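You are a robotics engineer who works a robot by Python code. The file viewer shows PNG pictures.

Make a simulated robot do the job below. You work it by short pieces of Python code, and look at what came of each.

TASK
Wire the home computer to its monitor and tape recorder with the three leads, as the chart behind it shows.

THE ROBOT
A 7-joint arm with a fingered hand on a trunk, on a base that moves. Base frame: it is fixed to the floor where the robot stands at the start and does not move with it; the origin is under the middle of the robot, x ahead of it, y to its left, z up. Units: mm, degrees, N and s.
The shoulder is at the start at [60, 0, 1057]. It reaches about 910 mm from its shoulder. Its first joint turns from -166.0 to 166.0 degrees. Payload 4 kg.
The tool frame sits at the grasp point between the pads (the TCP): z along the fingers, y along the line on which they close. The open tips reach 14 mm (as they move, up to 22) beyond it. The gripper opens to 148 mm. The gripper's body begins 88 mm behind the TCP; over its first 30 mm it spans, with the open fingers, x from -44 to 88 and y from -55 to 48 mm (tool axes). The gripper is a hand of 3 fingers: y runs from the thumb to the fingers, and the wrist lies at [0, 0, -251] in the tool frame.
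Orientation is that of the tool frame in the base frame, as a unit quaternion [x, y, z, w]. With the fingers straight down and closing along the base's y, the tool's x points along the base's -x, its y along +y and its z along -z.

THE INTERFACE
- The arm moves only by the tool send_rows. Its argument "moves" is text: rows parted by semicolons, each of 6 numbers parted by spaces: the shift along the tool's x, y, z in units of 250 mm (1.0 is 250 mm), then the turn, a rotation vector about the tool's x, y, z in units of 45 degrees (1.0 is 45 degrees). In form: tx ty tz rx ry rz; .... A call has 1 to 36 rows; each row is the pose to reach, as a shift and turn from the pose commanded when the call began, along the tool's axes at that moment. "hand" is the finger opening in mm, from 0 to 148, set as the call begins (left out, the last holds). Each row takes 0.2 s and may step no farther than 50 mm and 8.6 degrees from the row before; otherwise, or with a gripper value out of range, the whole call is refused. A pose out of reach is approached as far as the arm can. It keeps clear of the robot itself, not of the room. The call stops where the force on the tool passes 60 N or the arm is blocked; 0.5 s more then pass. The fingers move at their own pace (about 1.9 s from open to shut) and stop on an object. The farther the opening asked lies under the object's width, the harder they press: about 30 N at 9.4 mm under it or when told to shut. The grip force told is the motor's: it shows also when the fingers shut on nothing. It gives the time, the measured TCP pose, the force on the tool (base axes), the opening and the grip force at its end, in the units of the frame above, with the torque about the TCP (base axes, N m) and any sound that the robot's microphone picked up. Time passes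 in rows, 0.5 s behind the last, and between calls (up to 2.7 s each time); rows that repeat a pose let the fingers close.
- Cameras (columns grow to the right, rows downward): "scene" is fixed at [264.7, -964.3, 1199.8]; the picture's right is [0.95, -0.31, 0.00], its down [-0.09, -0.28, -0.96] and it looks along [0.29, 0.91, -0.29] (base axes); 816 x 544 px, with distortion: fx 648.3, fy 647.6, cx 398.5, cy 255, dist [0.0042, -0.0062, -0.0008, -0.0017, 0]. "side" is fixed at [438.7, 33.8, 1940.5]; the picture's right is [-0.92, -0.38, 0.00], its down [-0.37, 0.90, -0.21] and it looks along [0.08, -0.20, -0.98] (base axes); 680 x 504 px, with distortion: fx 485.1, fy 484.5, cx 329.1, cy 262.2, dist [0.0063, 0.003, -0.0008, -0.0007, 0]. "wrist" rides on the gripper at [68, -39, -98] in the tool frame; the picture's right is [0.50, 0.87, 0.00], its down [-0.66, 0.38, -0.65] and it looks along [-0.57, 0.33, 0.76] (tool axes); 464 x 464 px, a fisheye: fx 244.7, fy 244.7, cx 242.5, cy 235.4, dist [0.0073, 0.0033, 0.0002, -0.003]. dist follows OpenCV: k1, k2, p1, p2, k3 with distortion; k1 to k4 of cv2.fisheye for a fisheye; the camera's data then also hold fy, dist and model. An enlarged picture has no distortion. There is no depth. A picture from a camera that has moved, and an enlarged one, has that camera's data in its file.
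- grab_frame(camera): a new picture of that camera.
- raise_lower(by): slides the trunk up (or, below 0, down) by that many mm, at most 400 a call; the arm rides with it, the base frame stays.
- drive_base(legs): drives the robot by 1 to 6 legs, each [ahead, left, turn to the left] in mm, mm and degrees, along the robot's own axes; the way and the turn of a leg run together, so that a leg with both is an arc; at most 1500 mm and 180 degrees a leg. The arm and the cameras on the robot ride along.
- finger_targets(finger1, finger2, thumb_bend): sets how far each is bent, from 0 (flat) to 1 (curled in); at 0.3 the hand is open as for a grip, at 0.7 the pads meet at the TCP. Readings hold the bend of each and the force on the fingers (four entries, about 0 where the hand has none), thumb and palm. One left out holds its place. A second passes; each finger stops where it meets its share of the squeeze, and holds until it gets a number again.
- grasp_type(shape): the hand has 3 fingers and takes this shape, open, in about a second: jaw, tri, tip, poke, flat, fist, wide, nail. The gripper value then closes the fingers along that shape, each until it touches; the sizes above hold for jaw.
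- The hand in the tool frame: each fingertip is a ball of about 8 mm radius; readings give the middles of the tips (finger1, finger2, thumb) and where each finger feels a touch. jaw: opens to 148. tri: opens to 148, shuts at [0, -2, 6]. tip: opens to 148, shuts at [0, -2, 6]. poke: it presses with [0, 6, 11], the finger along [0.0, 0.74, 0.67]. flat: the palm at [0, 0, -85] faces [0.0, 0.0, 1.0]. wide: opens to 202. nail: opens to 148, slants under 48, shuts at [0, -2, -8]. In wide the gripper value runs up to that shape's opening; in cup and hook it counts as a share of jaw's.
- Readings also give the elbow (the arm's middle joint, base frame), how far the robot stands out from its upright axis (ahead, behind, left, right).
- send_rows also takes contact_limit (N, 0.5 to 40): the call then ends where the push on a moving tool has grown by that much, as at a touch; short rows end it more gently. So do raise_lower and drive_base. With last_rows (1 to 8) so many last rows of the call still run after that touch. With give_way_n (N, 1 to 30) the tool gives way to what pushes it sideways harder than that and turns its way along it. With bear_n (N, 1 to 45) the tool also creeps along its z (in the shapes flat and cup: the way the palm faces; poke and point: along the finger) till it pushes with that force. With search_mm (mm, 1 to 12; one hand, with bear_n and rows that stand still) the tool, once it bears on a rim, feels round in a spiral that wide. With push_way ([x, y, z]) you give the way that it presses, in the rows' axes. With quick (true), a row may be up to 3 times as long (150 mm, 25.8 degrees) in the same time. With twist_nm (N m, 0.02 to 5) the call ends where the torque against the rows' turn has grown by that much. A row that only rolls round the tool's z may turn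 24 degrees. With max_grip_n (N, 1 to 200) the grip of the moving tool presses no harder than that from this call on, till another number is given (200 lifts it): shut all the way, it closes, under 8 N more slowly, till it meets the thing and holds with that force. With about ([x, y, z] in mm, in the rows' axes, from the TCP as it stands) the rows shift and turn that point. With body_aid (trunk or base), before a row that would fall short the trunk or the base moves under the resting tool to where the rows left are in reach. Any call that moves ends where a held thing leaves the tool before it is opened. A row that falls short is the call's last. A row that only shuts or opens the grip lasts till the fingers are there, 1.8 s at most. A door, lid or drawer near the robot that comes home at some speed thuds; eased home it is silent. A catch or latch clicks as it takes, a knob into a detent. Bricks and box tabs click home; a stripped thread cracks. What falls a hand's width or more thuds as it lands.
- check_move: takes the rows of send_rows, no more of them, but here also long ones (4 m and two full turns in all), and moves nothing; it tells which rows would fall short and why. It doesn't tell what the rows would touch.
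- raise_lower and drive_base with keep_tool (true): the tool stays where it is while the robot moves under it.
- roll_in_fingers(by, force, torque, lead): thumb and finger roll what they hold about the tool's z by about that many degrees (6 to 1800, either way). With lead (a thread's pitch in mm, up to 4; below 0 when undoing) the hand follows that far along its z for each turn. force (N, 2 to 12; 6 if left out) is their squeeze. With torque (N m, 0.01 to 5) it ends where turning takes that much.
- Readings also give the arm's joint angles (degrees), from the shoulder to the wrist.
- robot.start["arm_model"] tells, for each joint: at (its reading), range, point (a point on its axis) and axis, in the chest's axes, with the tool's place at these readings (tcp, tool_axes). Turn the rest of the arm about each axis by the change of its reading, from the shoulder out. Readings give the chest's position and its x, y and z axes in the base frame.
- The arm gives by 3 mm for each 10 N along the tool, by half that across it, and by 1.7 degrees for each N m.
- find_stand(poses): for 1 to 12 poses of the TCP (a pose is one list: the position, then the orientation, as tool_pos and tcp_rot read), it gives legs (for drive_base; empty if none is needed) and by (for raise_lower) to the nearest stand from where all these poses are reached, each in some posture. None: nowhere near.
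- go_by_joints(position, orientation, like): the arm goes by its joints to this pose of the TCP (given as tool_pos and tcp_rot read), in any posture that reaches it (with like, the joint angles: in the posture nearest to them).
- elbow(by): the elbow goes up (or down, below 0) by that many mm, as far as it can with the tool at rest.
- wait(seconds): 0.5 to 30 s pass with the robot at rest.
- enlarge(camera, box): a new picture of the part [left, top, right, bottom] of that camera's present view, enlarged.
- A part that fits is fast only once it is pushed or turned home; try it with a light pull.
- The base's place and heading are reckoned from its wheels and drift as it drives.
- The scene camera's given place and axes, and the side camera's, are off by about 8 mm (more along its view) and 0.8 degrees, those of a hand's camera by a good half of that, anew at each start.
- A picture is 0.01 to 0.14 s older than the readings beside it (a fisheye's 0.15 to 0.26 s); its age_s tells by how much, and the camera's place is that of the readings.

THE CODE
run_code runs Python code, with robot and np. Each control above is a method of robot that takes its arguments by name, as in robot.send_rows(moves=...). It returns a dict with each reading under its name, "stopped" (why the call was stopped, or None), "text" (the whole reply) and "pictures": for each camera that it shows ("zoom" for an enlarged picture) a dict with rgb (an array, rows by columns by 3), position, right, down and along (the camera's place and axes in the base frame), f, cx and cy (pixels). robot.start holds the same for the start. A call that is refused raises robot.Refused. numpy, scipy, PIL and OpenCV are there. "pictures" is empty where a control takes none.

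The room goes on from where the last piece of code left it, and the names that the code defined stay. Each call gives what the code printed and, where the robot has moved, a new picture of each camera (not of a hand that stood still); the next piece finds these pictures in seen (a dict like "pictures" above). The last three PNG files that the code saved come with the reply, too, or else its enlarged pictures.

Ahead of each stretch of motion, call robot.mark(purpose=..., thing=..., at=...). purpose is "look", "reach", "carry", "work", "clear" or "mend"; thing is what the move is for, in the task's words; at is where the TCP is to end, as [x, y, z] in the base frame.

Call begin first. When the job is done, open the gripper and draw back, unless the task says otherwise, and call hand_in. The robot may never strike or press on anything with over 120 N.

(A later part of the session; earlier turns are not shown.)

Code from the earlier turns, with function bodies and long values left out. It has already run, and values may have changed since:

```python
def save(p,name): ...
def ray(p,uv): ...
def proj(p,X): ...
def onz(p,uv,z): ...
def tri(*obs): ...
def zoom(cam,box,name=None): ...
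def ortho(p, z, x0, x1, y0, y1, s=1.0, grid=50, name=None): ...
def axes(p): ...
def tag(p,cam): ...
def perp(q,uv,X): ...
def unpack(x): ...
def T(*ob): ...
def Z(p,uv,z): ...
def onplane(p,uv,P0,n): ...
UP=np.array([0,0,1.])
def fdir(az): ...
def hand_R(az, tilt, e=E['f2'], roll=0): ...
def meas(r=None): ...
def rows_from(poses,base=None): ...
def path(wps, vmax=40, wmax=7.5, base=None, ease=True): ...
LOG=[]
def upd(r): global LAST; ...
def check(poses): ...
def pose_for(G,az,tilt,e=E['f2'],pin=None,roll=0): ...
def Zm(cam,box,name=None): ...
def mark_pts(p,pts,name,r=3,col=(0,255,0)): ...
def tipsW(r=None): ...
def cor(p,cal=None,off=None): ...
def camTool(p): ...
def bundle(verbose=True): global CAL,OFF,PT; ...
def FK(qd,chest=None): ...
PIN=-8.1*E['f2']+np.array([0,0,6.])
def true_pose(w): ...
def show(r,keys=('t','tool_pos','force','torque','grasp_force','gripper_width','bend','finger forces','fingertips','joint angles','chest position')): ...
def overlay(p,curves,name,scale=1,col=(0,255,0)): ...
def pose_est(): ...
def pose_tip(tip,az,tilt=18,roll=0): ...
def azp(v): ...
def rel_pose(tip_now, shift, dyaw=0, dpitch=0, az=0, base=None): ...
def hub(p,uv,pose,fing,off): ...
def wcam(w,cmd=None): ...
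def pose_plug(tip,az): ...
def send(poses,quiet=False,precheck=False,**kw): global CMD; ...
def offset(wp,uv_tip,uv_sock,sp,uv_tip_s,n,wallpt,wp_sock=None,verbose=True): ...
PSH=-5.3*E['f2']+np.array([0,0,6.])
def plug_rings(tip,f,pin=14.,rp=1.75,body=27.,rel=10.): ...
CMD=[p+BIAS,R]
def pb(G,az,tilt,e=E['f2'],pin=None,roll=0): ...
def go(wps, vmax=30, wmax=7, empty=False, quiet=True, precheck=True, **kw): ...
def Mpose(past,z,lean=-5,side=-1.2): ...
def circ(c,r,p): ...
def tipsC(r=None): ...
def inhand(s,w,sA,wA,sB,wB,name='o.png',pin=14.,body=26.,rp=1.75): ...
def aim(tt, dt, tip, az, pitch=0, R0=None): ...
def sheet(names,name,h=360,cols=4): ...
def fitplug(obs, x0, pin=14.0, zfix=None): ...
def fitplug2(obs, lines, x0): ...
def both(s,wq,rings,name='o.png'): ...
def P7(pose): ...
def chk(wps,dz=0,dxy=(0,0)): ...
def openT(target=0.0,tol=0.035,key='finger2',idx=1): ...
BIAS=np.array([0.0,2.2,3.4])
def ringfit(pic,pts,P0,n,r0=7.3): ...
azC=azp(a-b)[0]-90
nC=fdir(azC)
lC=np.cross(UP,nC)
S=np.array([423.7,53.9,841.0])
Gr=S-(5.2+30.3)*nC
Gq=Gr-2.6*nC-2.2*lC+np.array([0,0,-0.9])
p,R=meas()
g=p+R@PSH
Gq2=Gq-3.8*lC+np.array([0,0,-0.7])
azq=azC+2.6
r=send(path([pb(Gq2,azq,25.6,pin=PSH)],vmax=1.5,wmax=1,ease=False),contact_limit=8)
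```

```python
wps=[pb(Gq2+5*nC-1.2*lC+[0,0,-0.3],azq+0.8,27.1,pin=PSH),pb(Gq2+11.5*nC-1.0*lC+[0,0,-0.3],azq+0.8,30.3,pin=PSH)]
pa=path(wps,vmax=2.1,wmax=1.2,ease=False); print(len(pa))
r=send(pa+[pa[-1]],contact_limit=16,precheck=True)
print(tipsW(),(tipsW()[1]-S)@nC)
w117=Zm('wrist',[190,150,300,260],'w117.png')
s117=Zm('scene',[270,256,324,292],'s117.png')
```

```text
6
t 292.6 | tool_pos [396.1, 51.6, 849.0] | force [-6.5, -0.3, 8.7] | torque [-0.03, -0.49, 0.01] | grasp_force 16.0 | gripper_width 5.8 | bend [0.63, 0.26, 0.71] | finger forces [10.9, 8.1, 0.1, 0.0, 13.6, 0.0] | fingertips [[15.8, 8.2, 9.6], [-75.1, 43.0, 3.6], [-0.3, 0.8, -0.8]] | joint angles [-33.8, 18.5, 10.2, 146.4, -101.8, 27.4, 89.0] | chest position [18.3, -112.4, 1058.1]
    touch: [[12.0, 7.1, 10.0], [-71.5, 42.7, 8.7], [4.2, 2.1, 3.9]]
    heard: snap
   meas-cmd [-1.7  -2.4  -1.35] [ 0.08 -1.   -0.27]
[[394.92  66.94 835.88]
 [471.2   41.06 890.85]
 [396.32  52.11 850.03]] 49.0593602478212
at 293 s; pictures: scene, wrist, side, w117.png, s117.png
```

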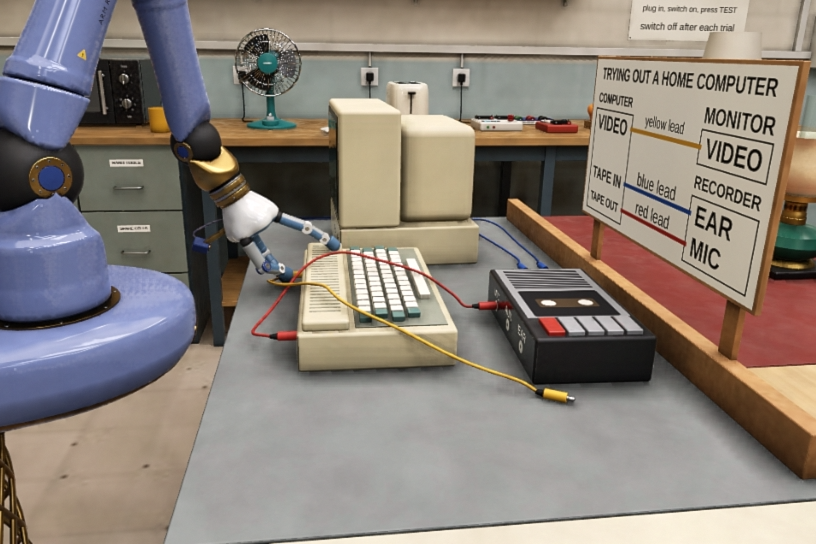

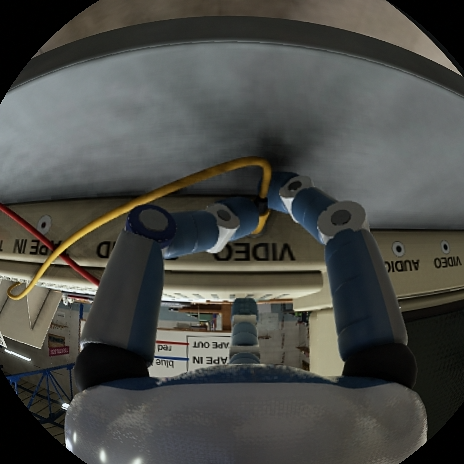

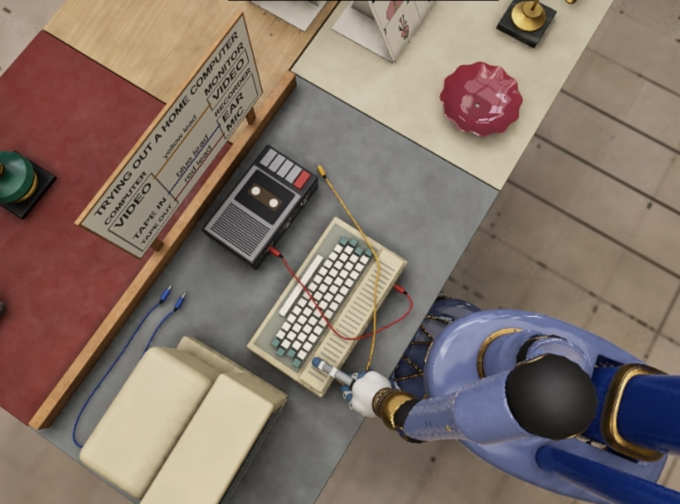

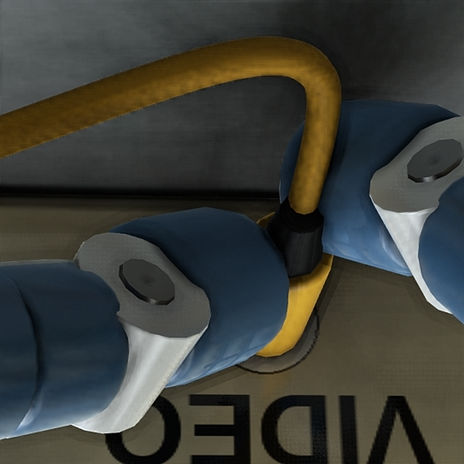

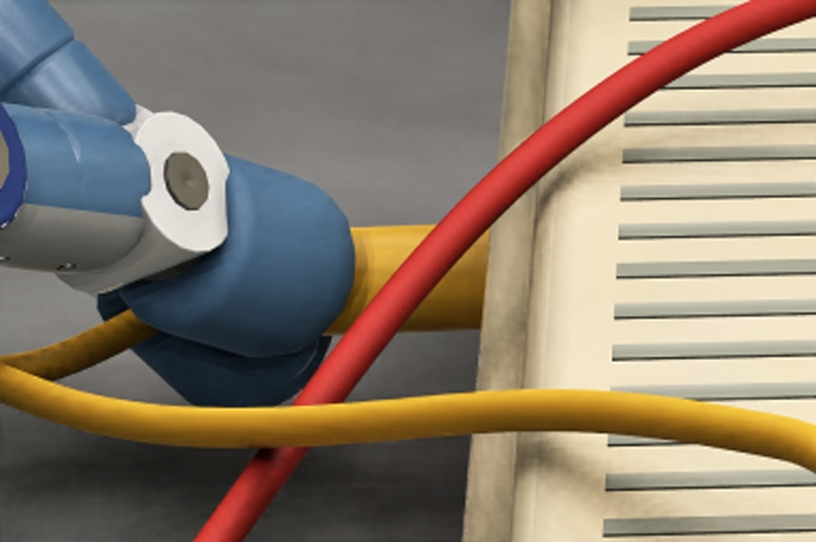

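```python
g0=CMD[0]-BIAS+CMD[1]@PSH
r=send(path([pb(g0-1.5*nC+1*lC+[0,0,1.5],azq+0.8,29.5,pin=PSH)],vmax=3,wmax=1.5,ease=False))
r=upd(robot.finger_targets(finger2=0.08)); show(r)
wp=pb(g0-7.5*nC+2*lC+[0,0,2.5],azq+0.8,27,pin=PSH)
r=send(path([wp],vmax=2.2,wmax=1.2,ease=False)+[wp]*2,precheck=True)
s118=Zm('scene',[270,256,324,292],'s118.png')
w118=Zm('wrist',[190,150,300,260],'w118.png')
```

```text
t 293.2 | tool_pos [395.1, 51.5, 852.1] | force [-4.0, -3.5, 6.8] | torque [-0.08, -0.5, -0.02] | grasp_force 16.3 | gripper_width 5.7 | bend [0.63, 0.27, 0.71] | finger forces [10.7, 7.9, 0.0, 0.0, 14.6, 0.0] | fingertips [[15.8, 8.2, 9.6], [-74.0, 43.0, 4.1], [-0.3, 0.8, -0.8]] | joint angles [-33.9, 18.1, 10.0, 145.9, -98.7, 26.6, 85.7] | chest position [18.6, -112.7, 1058.0]
    touch: [[10.8, 6.9, 9.4], [-72.0, 42.9, 9.3], [3.6, 1.9, 3.6]]
   meas-cmd [-1.52 -3.74  0.27] [-0.11 -0.99 -0.36]
t 294.4 | tool_pos [396.3, 55.4, 847.9] | force [-4.6, 2.5, 0.0] | torque [0.01, 0.02, 0.0] | grasp_force 4.4 | gripper_width 1.6 | bend [0.68, 0.09, 0.69] | finger forces [5.5, 0.1, 0.0, 0.1, 3.2, 0.0] | fingertips [[11.2, 2.9, 7.1], [-91.8, 53.1, -8.4], [0.5, -10.0, 6.0]] | joint angles [-33.4, 18.4, 9.8, 145.3, -97.9, 25.1, 84.1] | chest position [19.5, -111.1, 1058.8]
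    mean force: [-4.02, 2.93, 0.97]
    touch: [[4.5, 2.5, 5.7], -, [0.8, -3.8, 4.3]]
t 296.6 | tool_pos [393.3, 57.6, 847.1] | force [0.4, 0.5, -0.5] | torque [0.01, 0.01, -0.01] | grasp_force 2.4 | gripper_width 0.0 | bend [0.71, 0.09, 0.7] | finger forces [5.6, 0.0, 0.1, 0.0, 0.1, 0.0] | fingertips [[5.5, 0.6, 5.7], [-91.7, 51.5, -7.7], [-0.4, -11.7, 7.2]] | joint angles [-32.9, 18.1, 9.7, 144.0, -90.7, 23.0, 76.6] | chest position [19.9, -111.4, 1058.9]
    mean force: [2.89, -1.7, -2.02]
    touch: [[0.6, 1.5, 4.2], -, -]
    stopped in row 5: the held thing left the tool; the commanded pose is now the measured one
   meas-cmd [ 0.  -2.2 -3.4] [0. 0. 0.]
at 297 s; pictures: scene, wrist, side, s118.png, w118.png
```

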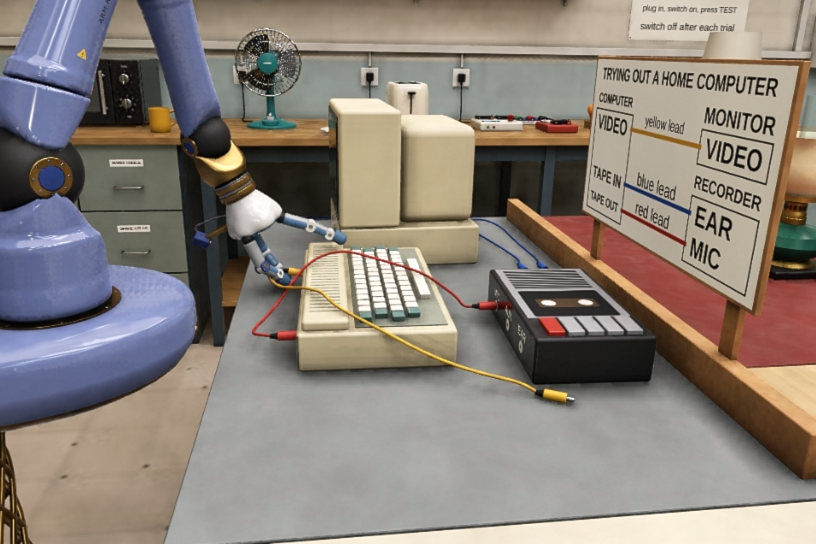

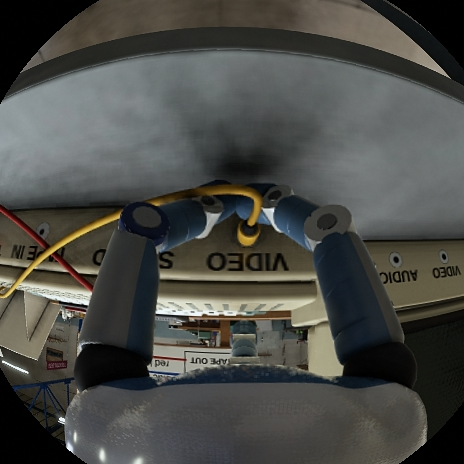

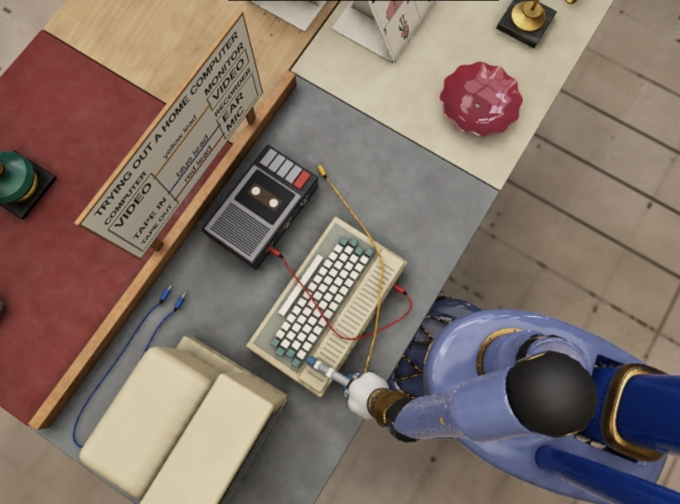

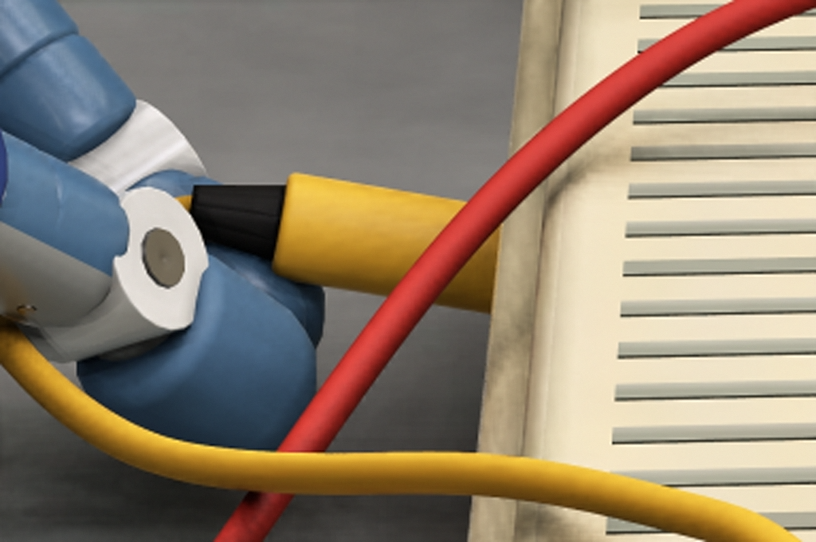

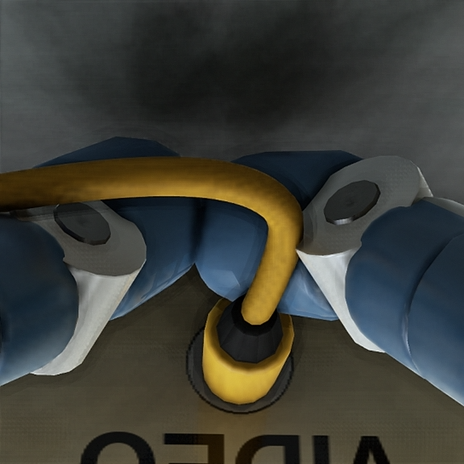

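```python
robot.mark(purpose='mend',thing='yellow lead plug in computer VIDEO',at=list(np.round(meas()[0],1)))
r=upd(robot.finger_targets(finger1=0.62,thumb_bend=0.62)); show(r)
s119=Zm('scene',[270,256,324,292],'s119.png')
w119=Zm('wrist',[190,160,300,270],'w119.png')
s119b=Zm('scene',[280,235,340,375],'s119b.png')
```

```text
t 297.5 | tool_pos [394.1, 57.3, 848.0] | force [0.2, 0.2, 0.4] | torque [-0.01, 0.0, -0.01] | grasp_force 0.0 | gripper_width 23.9 | bend [0.62, 0.09, 0.62] | finger forces [0.1, 0.1, 0.1, 0.1, 0.0, 0.0] | fingertips [[19.8, 9.8, 5.8], [-92.4, 53.8, -8.2], [-0.4, -22.3, 6.7]] | joint angles [-32.9, 17.9, 9.7, 144.1, -90.5, 23.0, 76.4] | chest position [19.8, -111.6, 1058.9]
    mean force: [0.11, 0.18, 0.02]
at 298 s; pictures: scene, wrist, side, s119.png, w119.png, s119b.png
```

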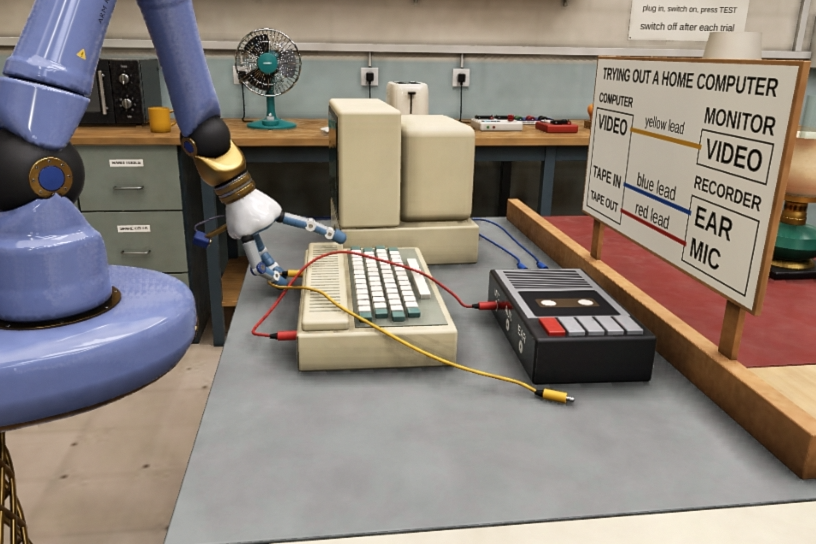

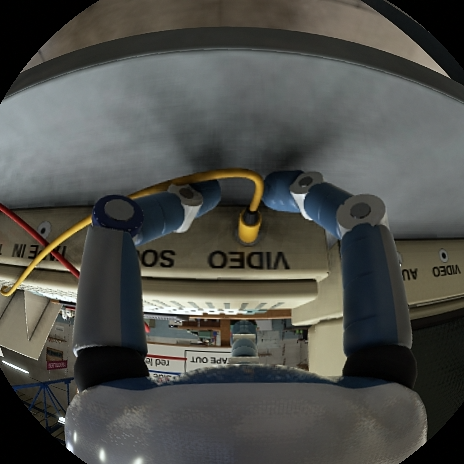

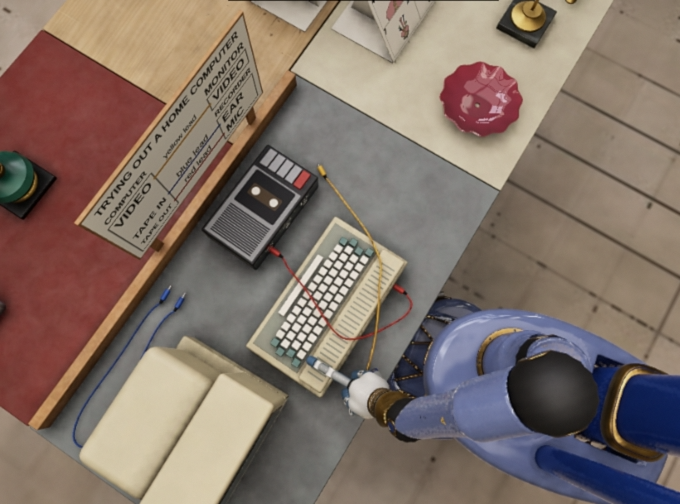

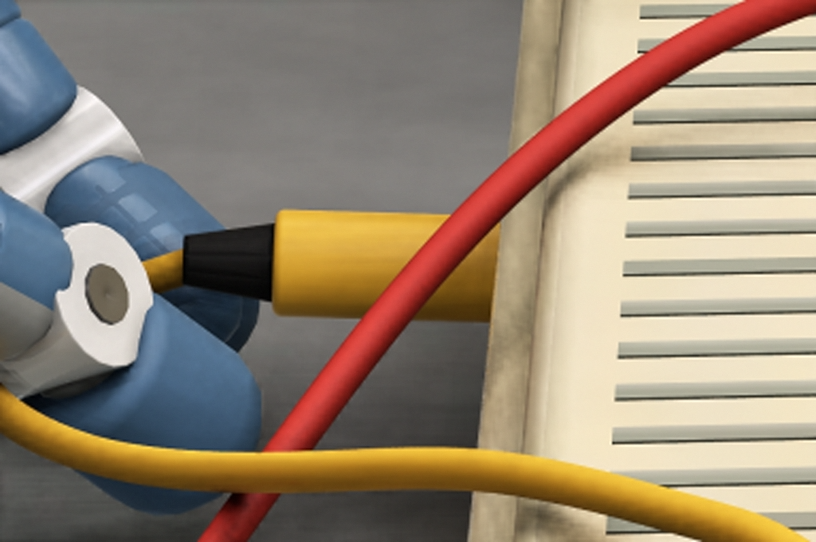

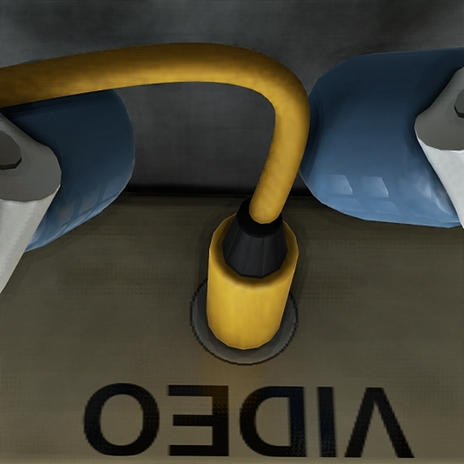

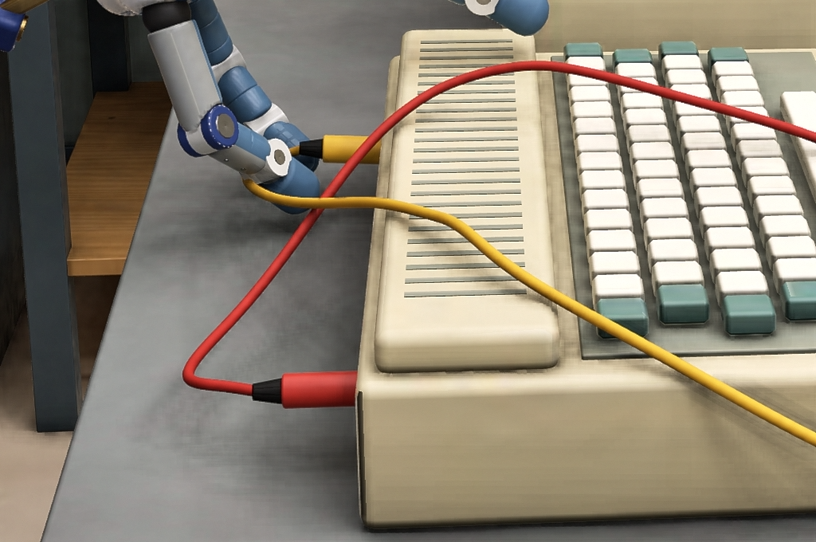

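```python
wq=wcam(w119)
B,d,e=fitplug2([(s119,(274,262.5),35),(s119,(184,262),45),(wq,(244,316),9),(wq,(253,250),35),(wq,(261,219),45)],[(s119,(440,268),1)],[433,53,841,-10,0]); print(B,azp(d),e)
a=Z(s119b,(390,62),866); b=Z(s119b,(357,400),866); print(a,b,azp(a-b)[0]-90)
n_=fdir(azp(a-b)[0]-90)
print('face gap',(a-(B-9*d))@n_, 'rear',(a-(B-35*d))@n_)
# same measure on the seated red plug and on the earlier picture
print('red rear',(b-Z(s119b,(283,391),841.5))@n_,'red face',(b-Z(s119b,(356,389),841.5))@n_)
print('yellow rear',(a-Z(s119b,(324,149),842.5))@n_)
both(s119,wq,plug_rings(B,d,pin=9,rp=2.7,body=26))
```

```text
[433.83  53.92 840.3 ] (np.float64(-10.01), np.float64(-2.75)) [ 0.5  0.1  0.4  0.4  0.2  0.6 -0.2 -0.2 -0.5 -0.3  0.  -0.5 -0.4 -0.3 -0.7 -0.8]
[435.3  99.  866. ] [ 366.  -247.3  866. ] -11.319999999999993
face gap 1.5810578726952276 rear 27.54432862616425
red rear 27.996561432911864 red face 3.6193227655678286
yellow rear 27.29082643764681
at 298 s; pictures: o.png
```

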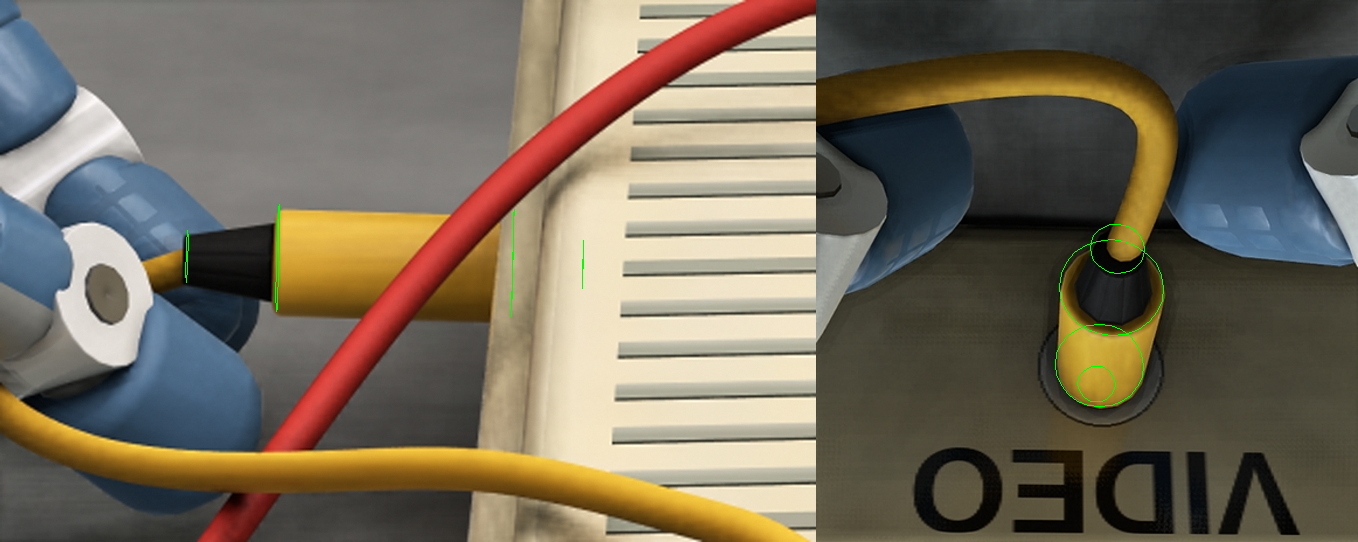

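```python
azC=-11.2; nC=fdir(azC); lC=np.cross(UP,nC)
Gb=B-27*d; Gb[2]=844.7; print(Gb)
robot.mark(purpose='mend',thing='yellow lead plug in computer VIDEO',at=list(np.round(pose_for(Gb,azC,24)[0],1)))
g0=CMD[0]-BIAS+CMD[1]@PIN; print(g0)
r=send(path([pb(g0+(Gb-g0)*np.array([0.3,0.6,0.7]),azC+1,25),pb(Gb,azC,24)],vmax=4,wmax=1.5),contact_limit=3,precheck=True)
print(tipsW())
w120=Zm('wrist',[190,150,300,260],'w120.png')
s120=Zm('scene',[270,256,324,292],'s120.png')
wq=wcam(w120); both(s120,wq,[np.array([CMD[0]-BIAS+CMD[1]@PIN])]+plug_rings(B,d,pin=9,rp=2.7,body=26))
```

```text
[407.27  58.61 844.7 ]
[388.83  58.23 838.09]
t 299.4 | tool_pos [412.4, 55.7, 855.2] | force [0.4, 0.0, 1.1] | torque [-0.04, -0.01, 0.01] | grasp_force 0.0 | gripper_width 24.4 | bend [0.62, 0.08, 0.62] | finger forces [0.1, 0.0, 0.1, 0.0, 0.0, 0.0] | fingertips [[20.6, 10.9, 5.7], [-91.2, 53.0, -8.6], [-0.4, -22.3, 6.7]] | joint angles [-28.8, 18.2, 10.8, 139.1, -73.3, 22.6, 58.9] | chest position [19.7, -111.6, 1058.8]
   meas-cmd [ 0.26 -4.14 -1.68] [ 0.07 -0.12  0.05]
[[407.41  76.82 844.97]
 [503.46  37.98 906.14]
 [401.64  37.95 844.64]]
at 299 s; pictures: scene, wrist, side, w120.png, s120.png, o.png
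```

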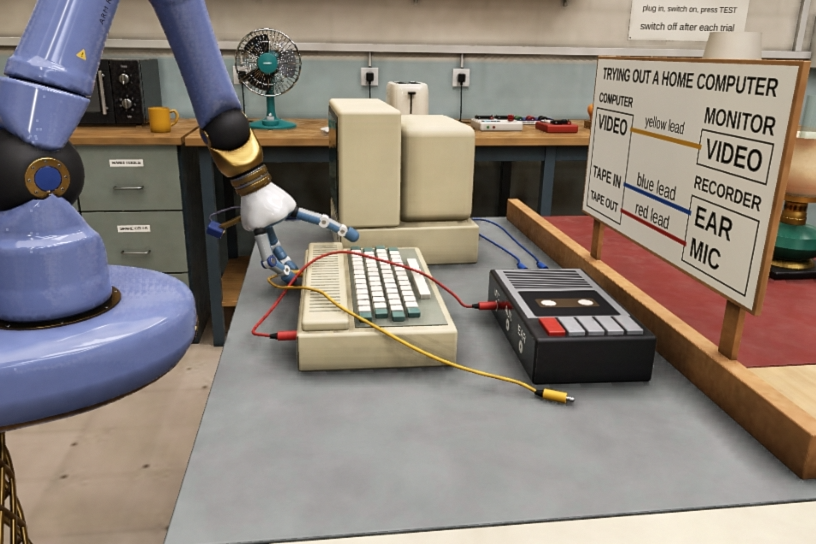

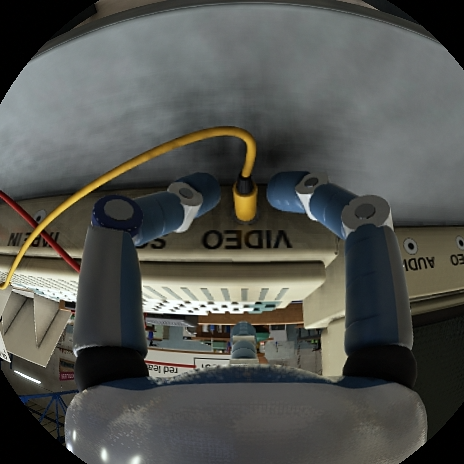

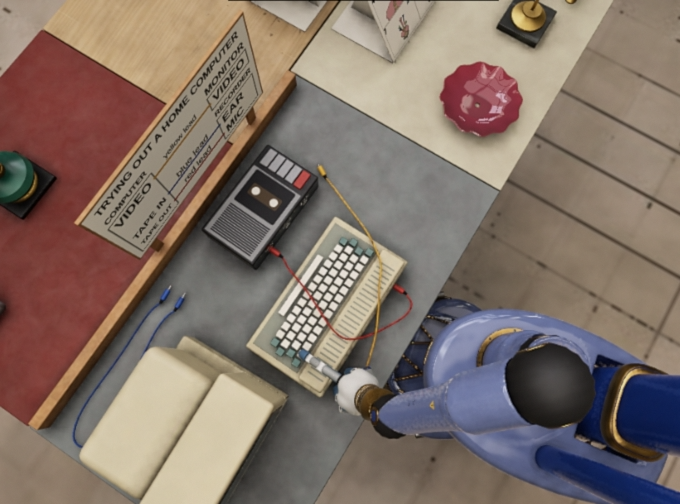

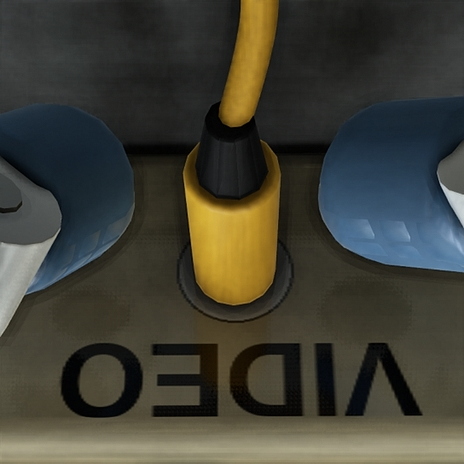

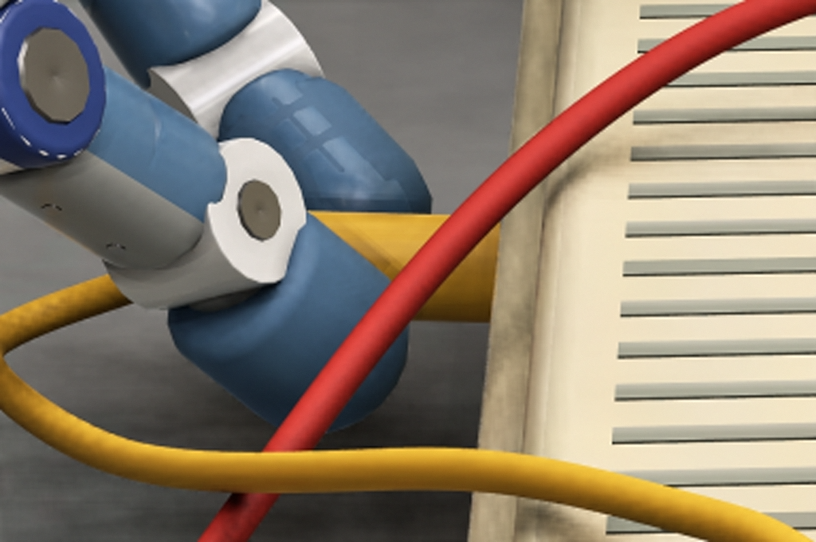

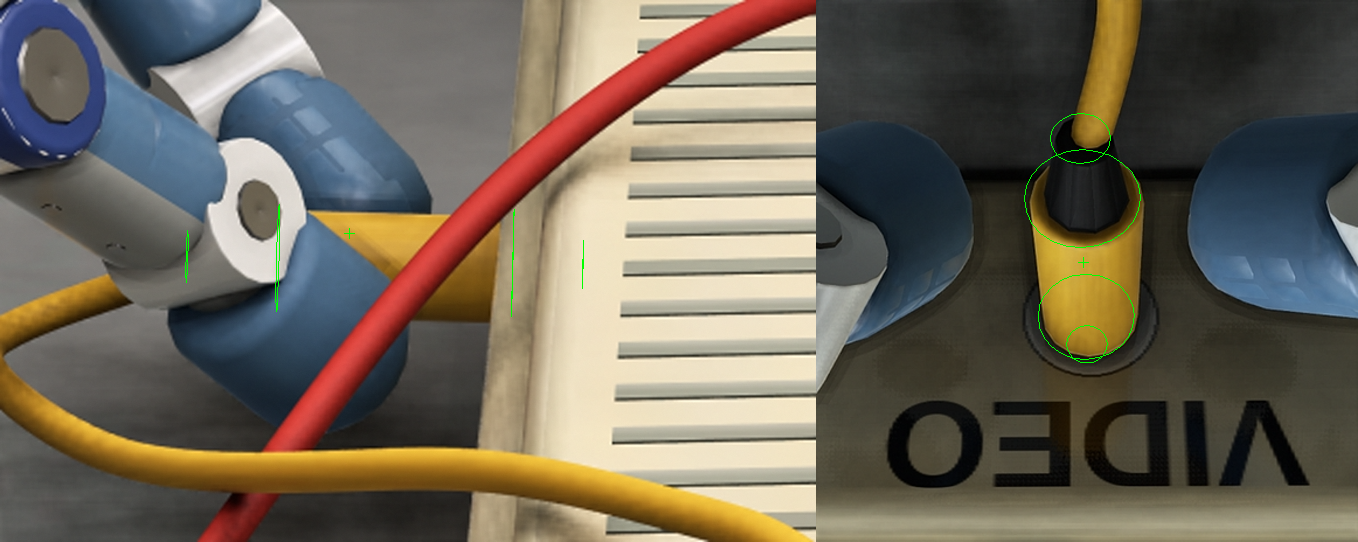

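```python
w200=Zm('wrist',[150,130,350,330]); s200=Zm('scene',[200,300,330,400]); d200=Zm('side',[250,150,410,310])
sheet(['w200','s200','d200'],'a.png',h=520,cols=3)
```

```text
at 299 s; pictures: a.png
```

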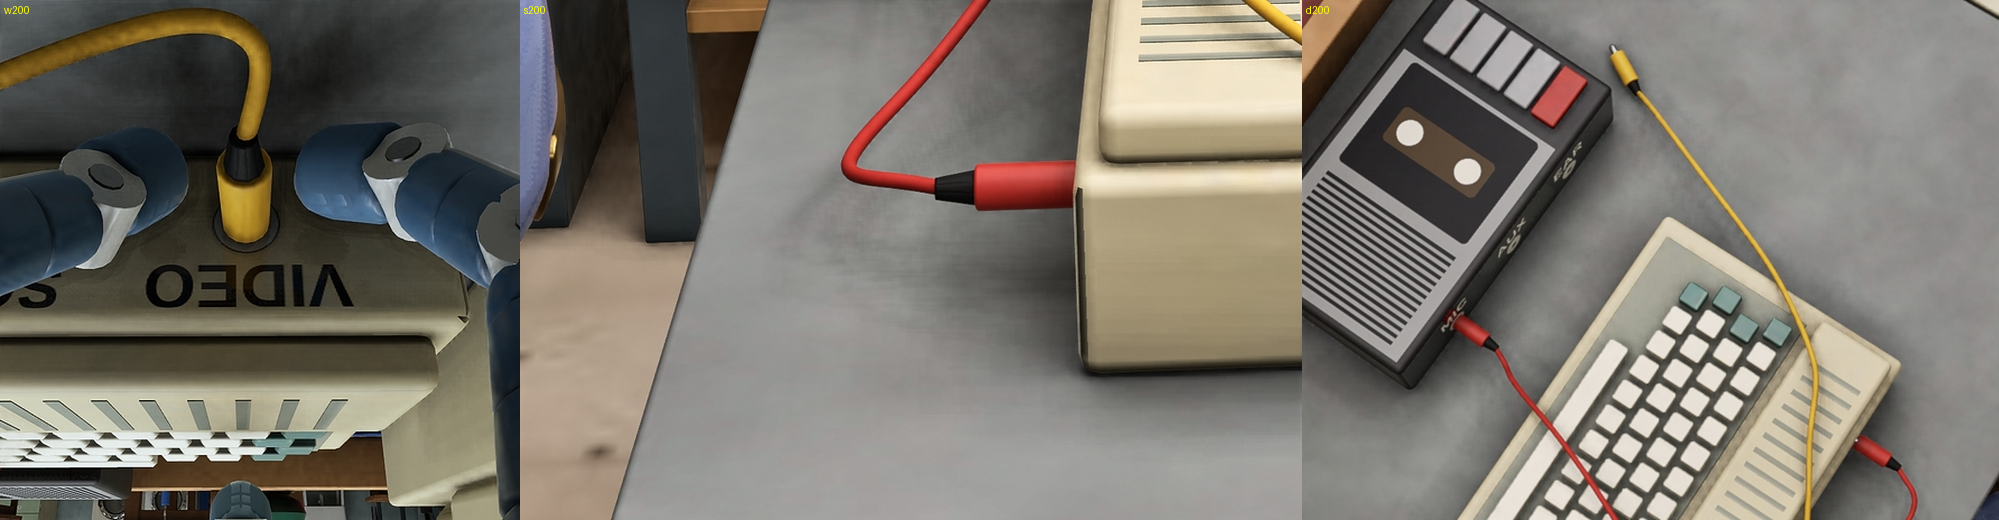

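```python
S=tag(robot.grab_frame(camera='scene')['pictures']['scene'],'scene'); D=tag(robot.grab_frame(camera='side')['pictures']['side'],'side')
uv=proj(cor(S),[[426,54,841]])[0]; print(uv)
s201=Zm('scene',[uv[0]-40,uv[1]-25,uv[0]+30,uv[1]+25])
sheet(['S','D'],'a.png',h=760,cols=2); sheet(['s201'],'b.png',h=700,cols=1)
for l in LOG[-14:]: print(l['t'],l['tool_pos'],l['force'],l['bend'],l['finger forces'],l['stopped'])
```

```text
[304.82 273.56]
280.5 [409.6, 56.1, 841.3] [-0.7, 1.2, -0.6] [0.71, 0.03, 0.57] [0.6, 0.0, 0.0, 0.0, 0.0, 0.0] None
281.8 [409.6, 56.0, 841.3] [-0.5, -0.6, -0.4] [0.69, 0.03, 0.62] [0.2, 0.1, 0.0, 0.0, 0.0, 0.0] None
283.5 [395.2, 58.4, 853.9] [0.2, -0.4, -0.3] [0.62, 0.03, 0.62] [0.0, 0.0, 0.0, 0.0, 0.0, 0.1] None
284.9 [399.0, 55.2, 856.5] [0.9, 0.6, 0.3] [0.62, 0.03, 0.62] [0.1, 0.0, 0.0, 0.1, 0.0, 0.1] None
285.7 [399.0, 55.0, 856.5] [-0.2, -0.5, -0.1] [0.62, 0.27, 0.62] [0.0, 0.0, 0.1, 0.0, 0.1, 0.0] None
288.4 [392.2, 58.0, 851.9] [5.4, -3.2, 9.7] [0.62, 0.22, 0.62] [0.1, 10.2, 0.1, 0.1, 0.0, 0.1] None
289.5 [389.1, 59.4, 852.4] [-1.1, -0.5, 10.2] [0.64, 0.22, 0.71] [11.6, 10.3, 0.0, 0.0, 10.9, 0.0] None
290.9 [388.9, 55.4, 850.9] [1.3, -1.8, 11.7] [0.64, 0.22, 0.7] [10.3, 10.8, 0.0, 0.1, 9.7, 0.0] None
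292.6 [396.1, 51.6, 849.0] [-6.5, -0.3, 8.7] [0.63, 0.26, 0.71] [10.9, 8.1, 0.1, 0.0, 13.6, 0.0] None
293.2 [395.1, 51.5, 852.1] [-4.0, -3.5, 6.8] [0.63, 0.27, 0.71] [10.7, 7.9, 0.0, 0.0, 14.6, 0.0] None
294.4 [396.3, 55.4, 847.9] [-4.6, 2.5, 0.0] [0.68, 0.09, 0.69] [5.5, 0.1, 0.0, 0.1, 3.2, 0.0] None
296.6 [393.3, 57.6, 847.1] [0.4, 0.5, -0.5] [0.71, 0.09, 0.7] [5.6, 0.0, 0.1, 0.0, 0.1, 0.0] stopped in row 5: the held thing left the tool; the commanded pose is now the measured one
297.5 [394.1, 57.3, 848.0] [0.2, 0.2, 0.4] [0.62, 0.09, 0.62] [0.1, 0.1, 0.1, 0.1, 0.0, 0.0] None
299.4 [412.4, 55.7, 855.2] [0.4, 0.0, 1.1] [0.62, 0.08, 0.62] [0.1, 0.0, 0.1, 0.0, 0.0, 0.0] None
at 299 s; pictures: b.png
```

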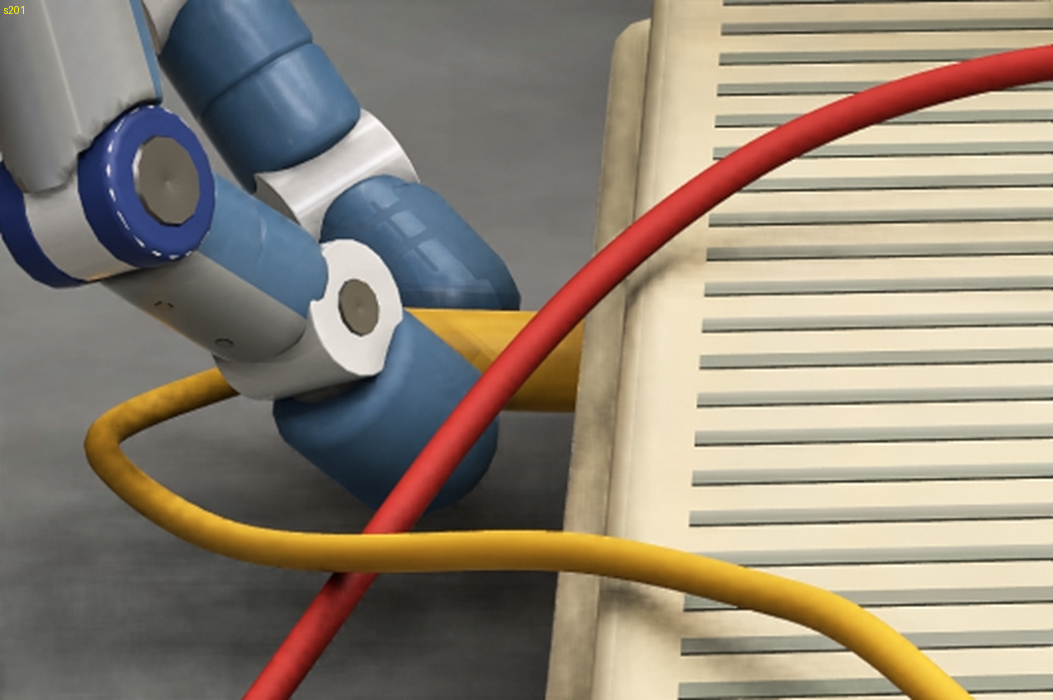

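View a.png

```text
The path a.png is not an absolute path, it should start with `/`. Maybe you meant /a.png?
```

```python
import os; print(os.getcwd())
sheet(['S','D'],'a.png',h=760,cols=2)
```

```text
/workdir/runs/start0
at 299 s; pictures: none, as the robot has not moved
```

View /workdir/runs/start0/a.png

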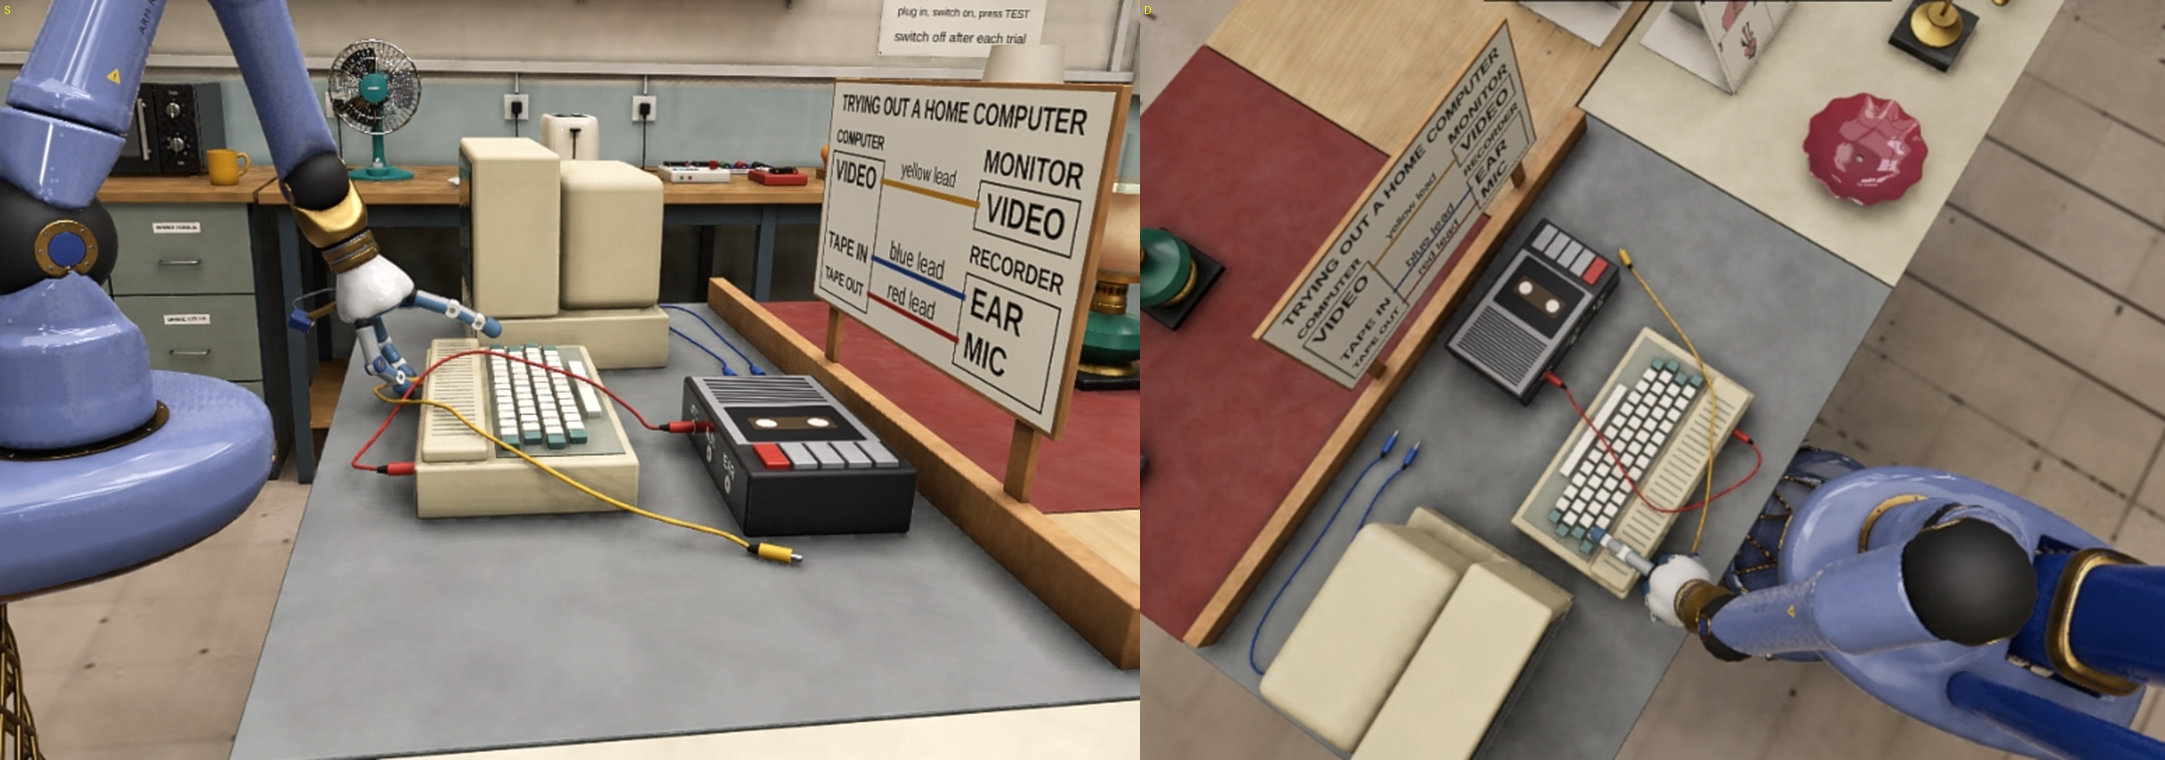

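```python
robot.mark(purpose='work',thing='yellow plug in computer VIDEO',at=[416,55,855])
r=upd(robot.finger_targets(finger1=0.71,thumb_bend=0.68)); show(r); print(tipsW())
p0,R0=CMD[0].copy(),CMD[1].copy()
r=send(path([(p0+4*nC,R0)],vmax=2.0,ease=False),contact_limit=7); print(tipsW())
w201=Zm('wrist',[190,160,300,270]); s202=Zm('scene',[uv[0]-40,uv[1]-25,uv[0]+30,uv[1]+25]); sheet(['w201','s202'],'a.png',h=600,cols=2)
```

```text
t 300.5 | tool_pos [409.5, 57.3, 855.5] | force [-2.9, 2.3, 0.5] | torque [0.04, 0.05, -0.01] | grasp_force 8.1 | gripper_width 7.8 | bend [0.66, 0.08, 0.68] | finger forces [9.0, 0.1, 0.0, 0.0, 8.1, 0.0] | fingertips [[10.1, 7.7, 7.9], [-91.2, 53.0, -8.6], [-0.1, -10.4, 5.6]] | joint angles [-28.9, 18.1, 10.8, 139.2, -73.3, 22.5, 59.0] | chest position [19.5, -111.4, 1058.8]
    mean force: [-1.41, 1.01, 0.03]
    touch: [[8.5, 3.7, 8.0], -, [3.1, -6.6, 6.3]]
[[410.51  69.02 846.26]
 [500.74  39.85 906.21]
 [405.4   48.86 848.33]]
t 301.5 | tool_pos [413.5, 57.7, 855.3] | force [-4.3, 3.0, 0.0] | torque [0.06, 0.06, 0.04] | grasp_force 8.1 | gripper_width 7.7 | bend [0.66, 0.08, 0.67] | finger forces [9.0, 0.0, 0.0, 0.0, 7.5, 0.1] | fingertips [[10.4, 9.0, 8.6], [-91.2, 53.0, -8.6], [-0.3, -9.4, 5.2]] | joint angles [-28.5, 18.5, 10.7, 138.7, -73.3, 22.3, 58.4] | chest position [19.4, -111.4, 1058.9]
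    touch: [[9.0, 4.3, 8.8], -, [2.7, -5.5, 5.9]]
   meas-cmd [-2.56 -1.37 -1.58] [-0.02  0.02  0.14]
[[415.38  70.57 845.61]
 [504.71  40.19 906.04]
 [410.    49.93 848.75]]
at 302 s; pictures: scene, wrist, side, a.png
```

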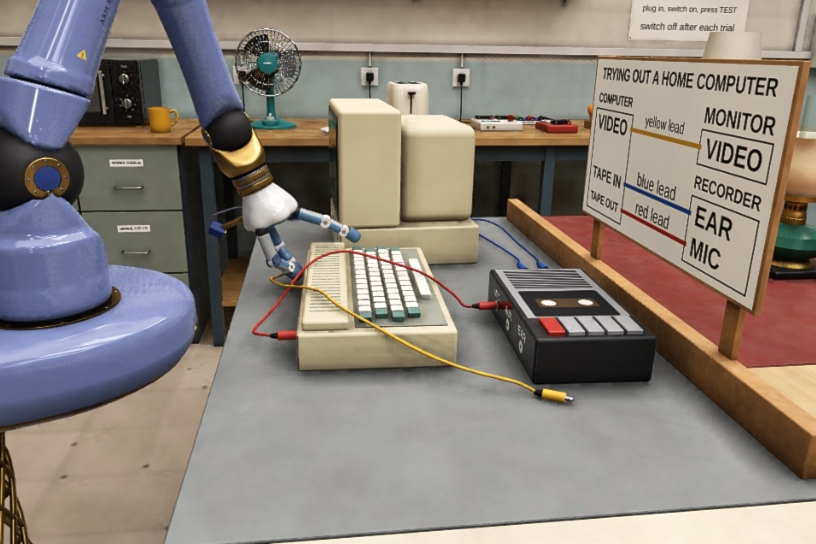

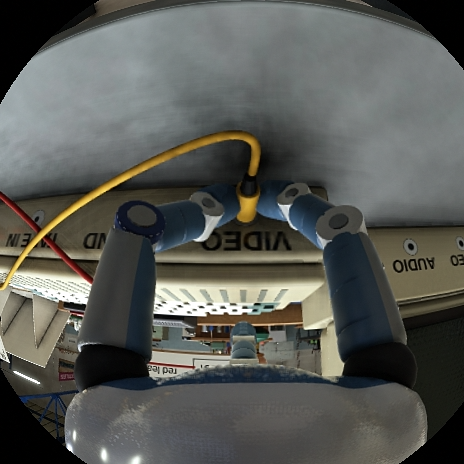

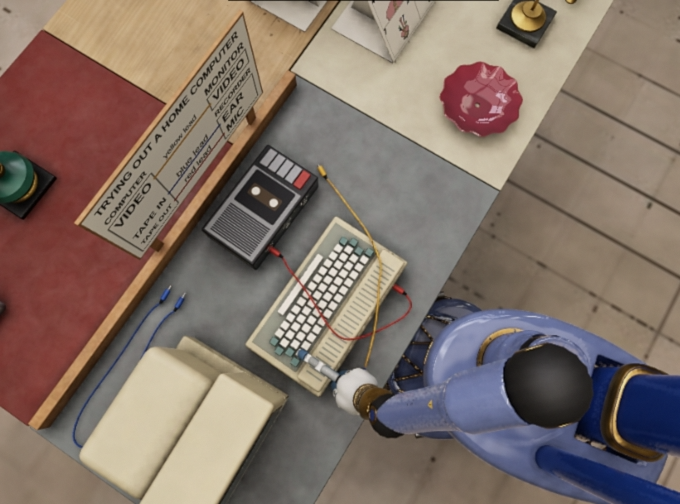

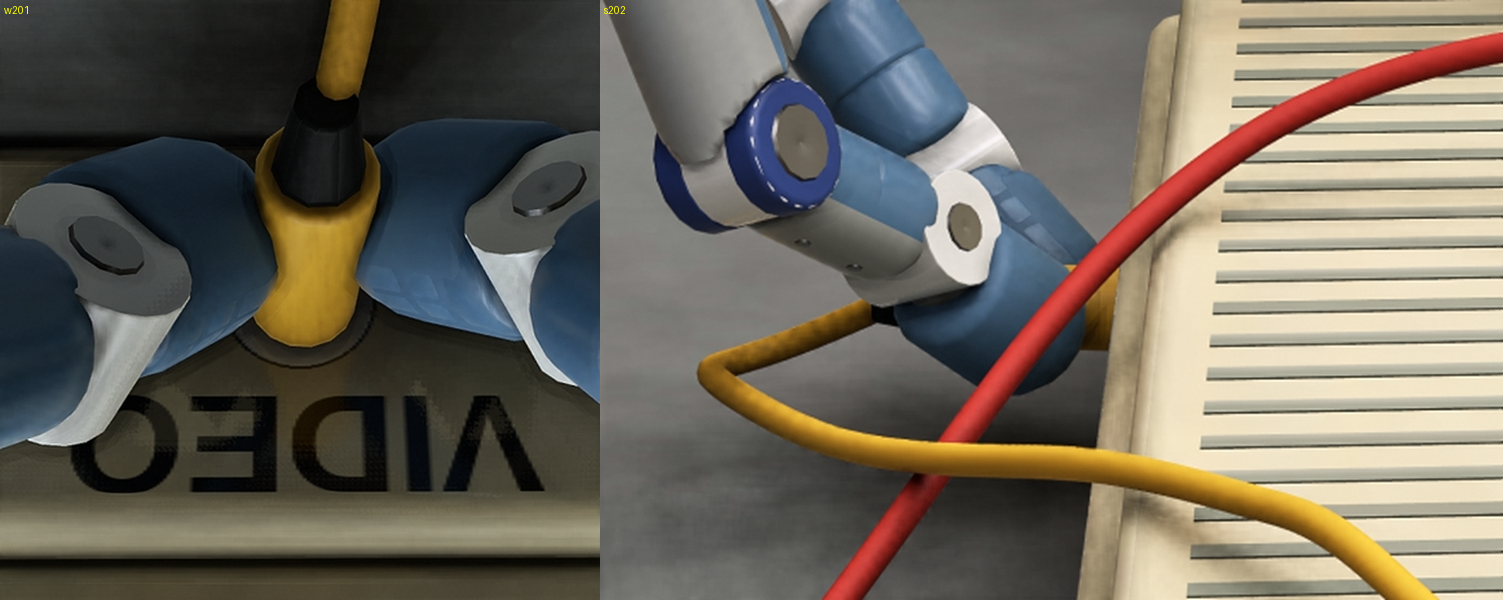

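```python
robot.mark(purpose='work',thing='yellow plug in computer VIDEO (light pull)',at=[405,58,855])
p0,R0=CMD[0].copy(),CMD[1].copy()
r=send(path([(p0-10*nC-1.0*lC,R0)],vmax=3.4,ease=False)); print(tipsW())
w202=Zm('wrist',[190,160,300,270]); s203=Zm('scene',[uv[0]-40,uv[1]-25,uv[0]+30,uv[1]+25]); sheet(['w202','s203'],'a.png',h=600,cols=2)
```

```text
t 302.6 | tool_pos [406.8, 56.6, 853.9] | force [5.2, -0.2, 0.5] | torque [0.0, -0.02, 0.02] | grasp_force 7.9 | gripper_width 7.7 | bend [0.65, 0.08, 0.68] | finger forces [7.9, 0.1, 0.0, 0.0, 7.1, 0.0] | fingertips [[8.9, 11.9, 8.6], [-91.2, 53.0, -8.6], [0.4, -7.9, 4.0]] | joint angles [-29.2, 17.9, 10.9, 139.7, -73.2, 22.5, 59.5] | chest position [19.5, -111.9, 1056.4]
    touch: [[6.8, 6.7, 8.8], -, [2.9, -3.7, 4.9]]
   meas-cmd [ 0.74 -3.43 -2.98] [ 0.07  0.13 -0.07]
[[411.52  70.71 845.33]
 [498.05  38.69 904.43]
 [403.24  50.54 848.5 ]]
at 303 s; pictures: scene, wrist, side, a.png
```

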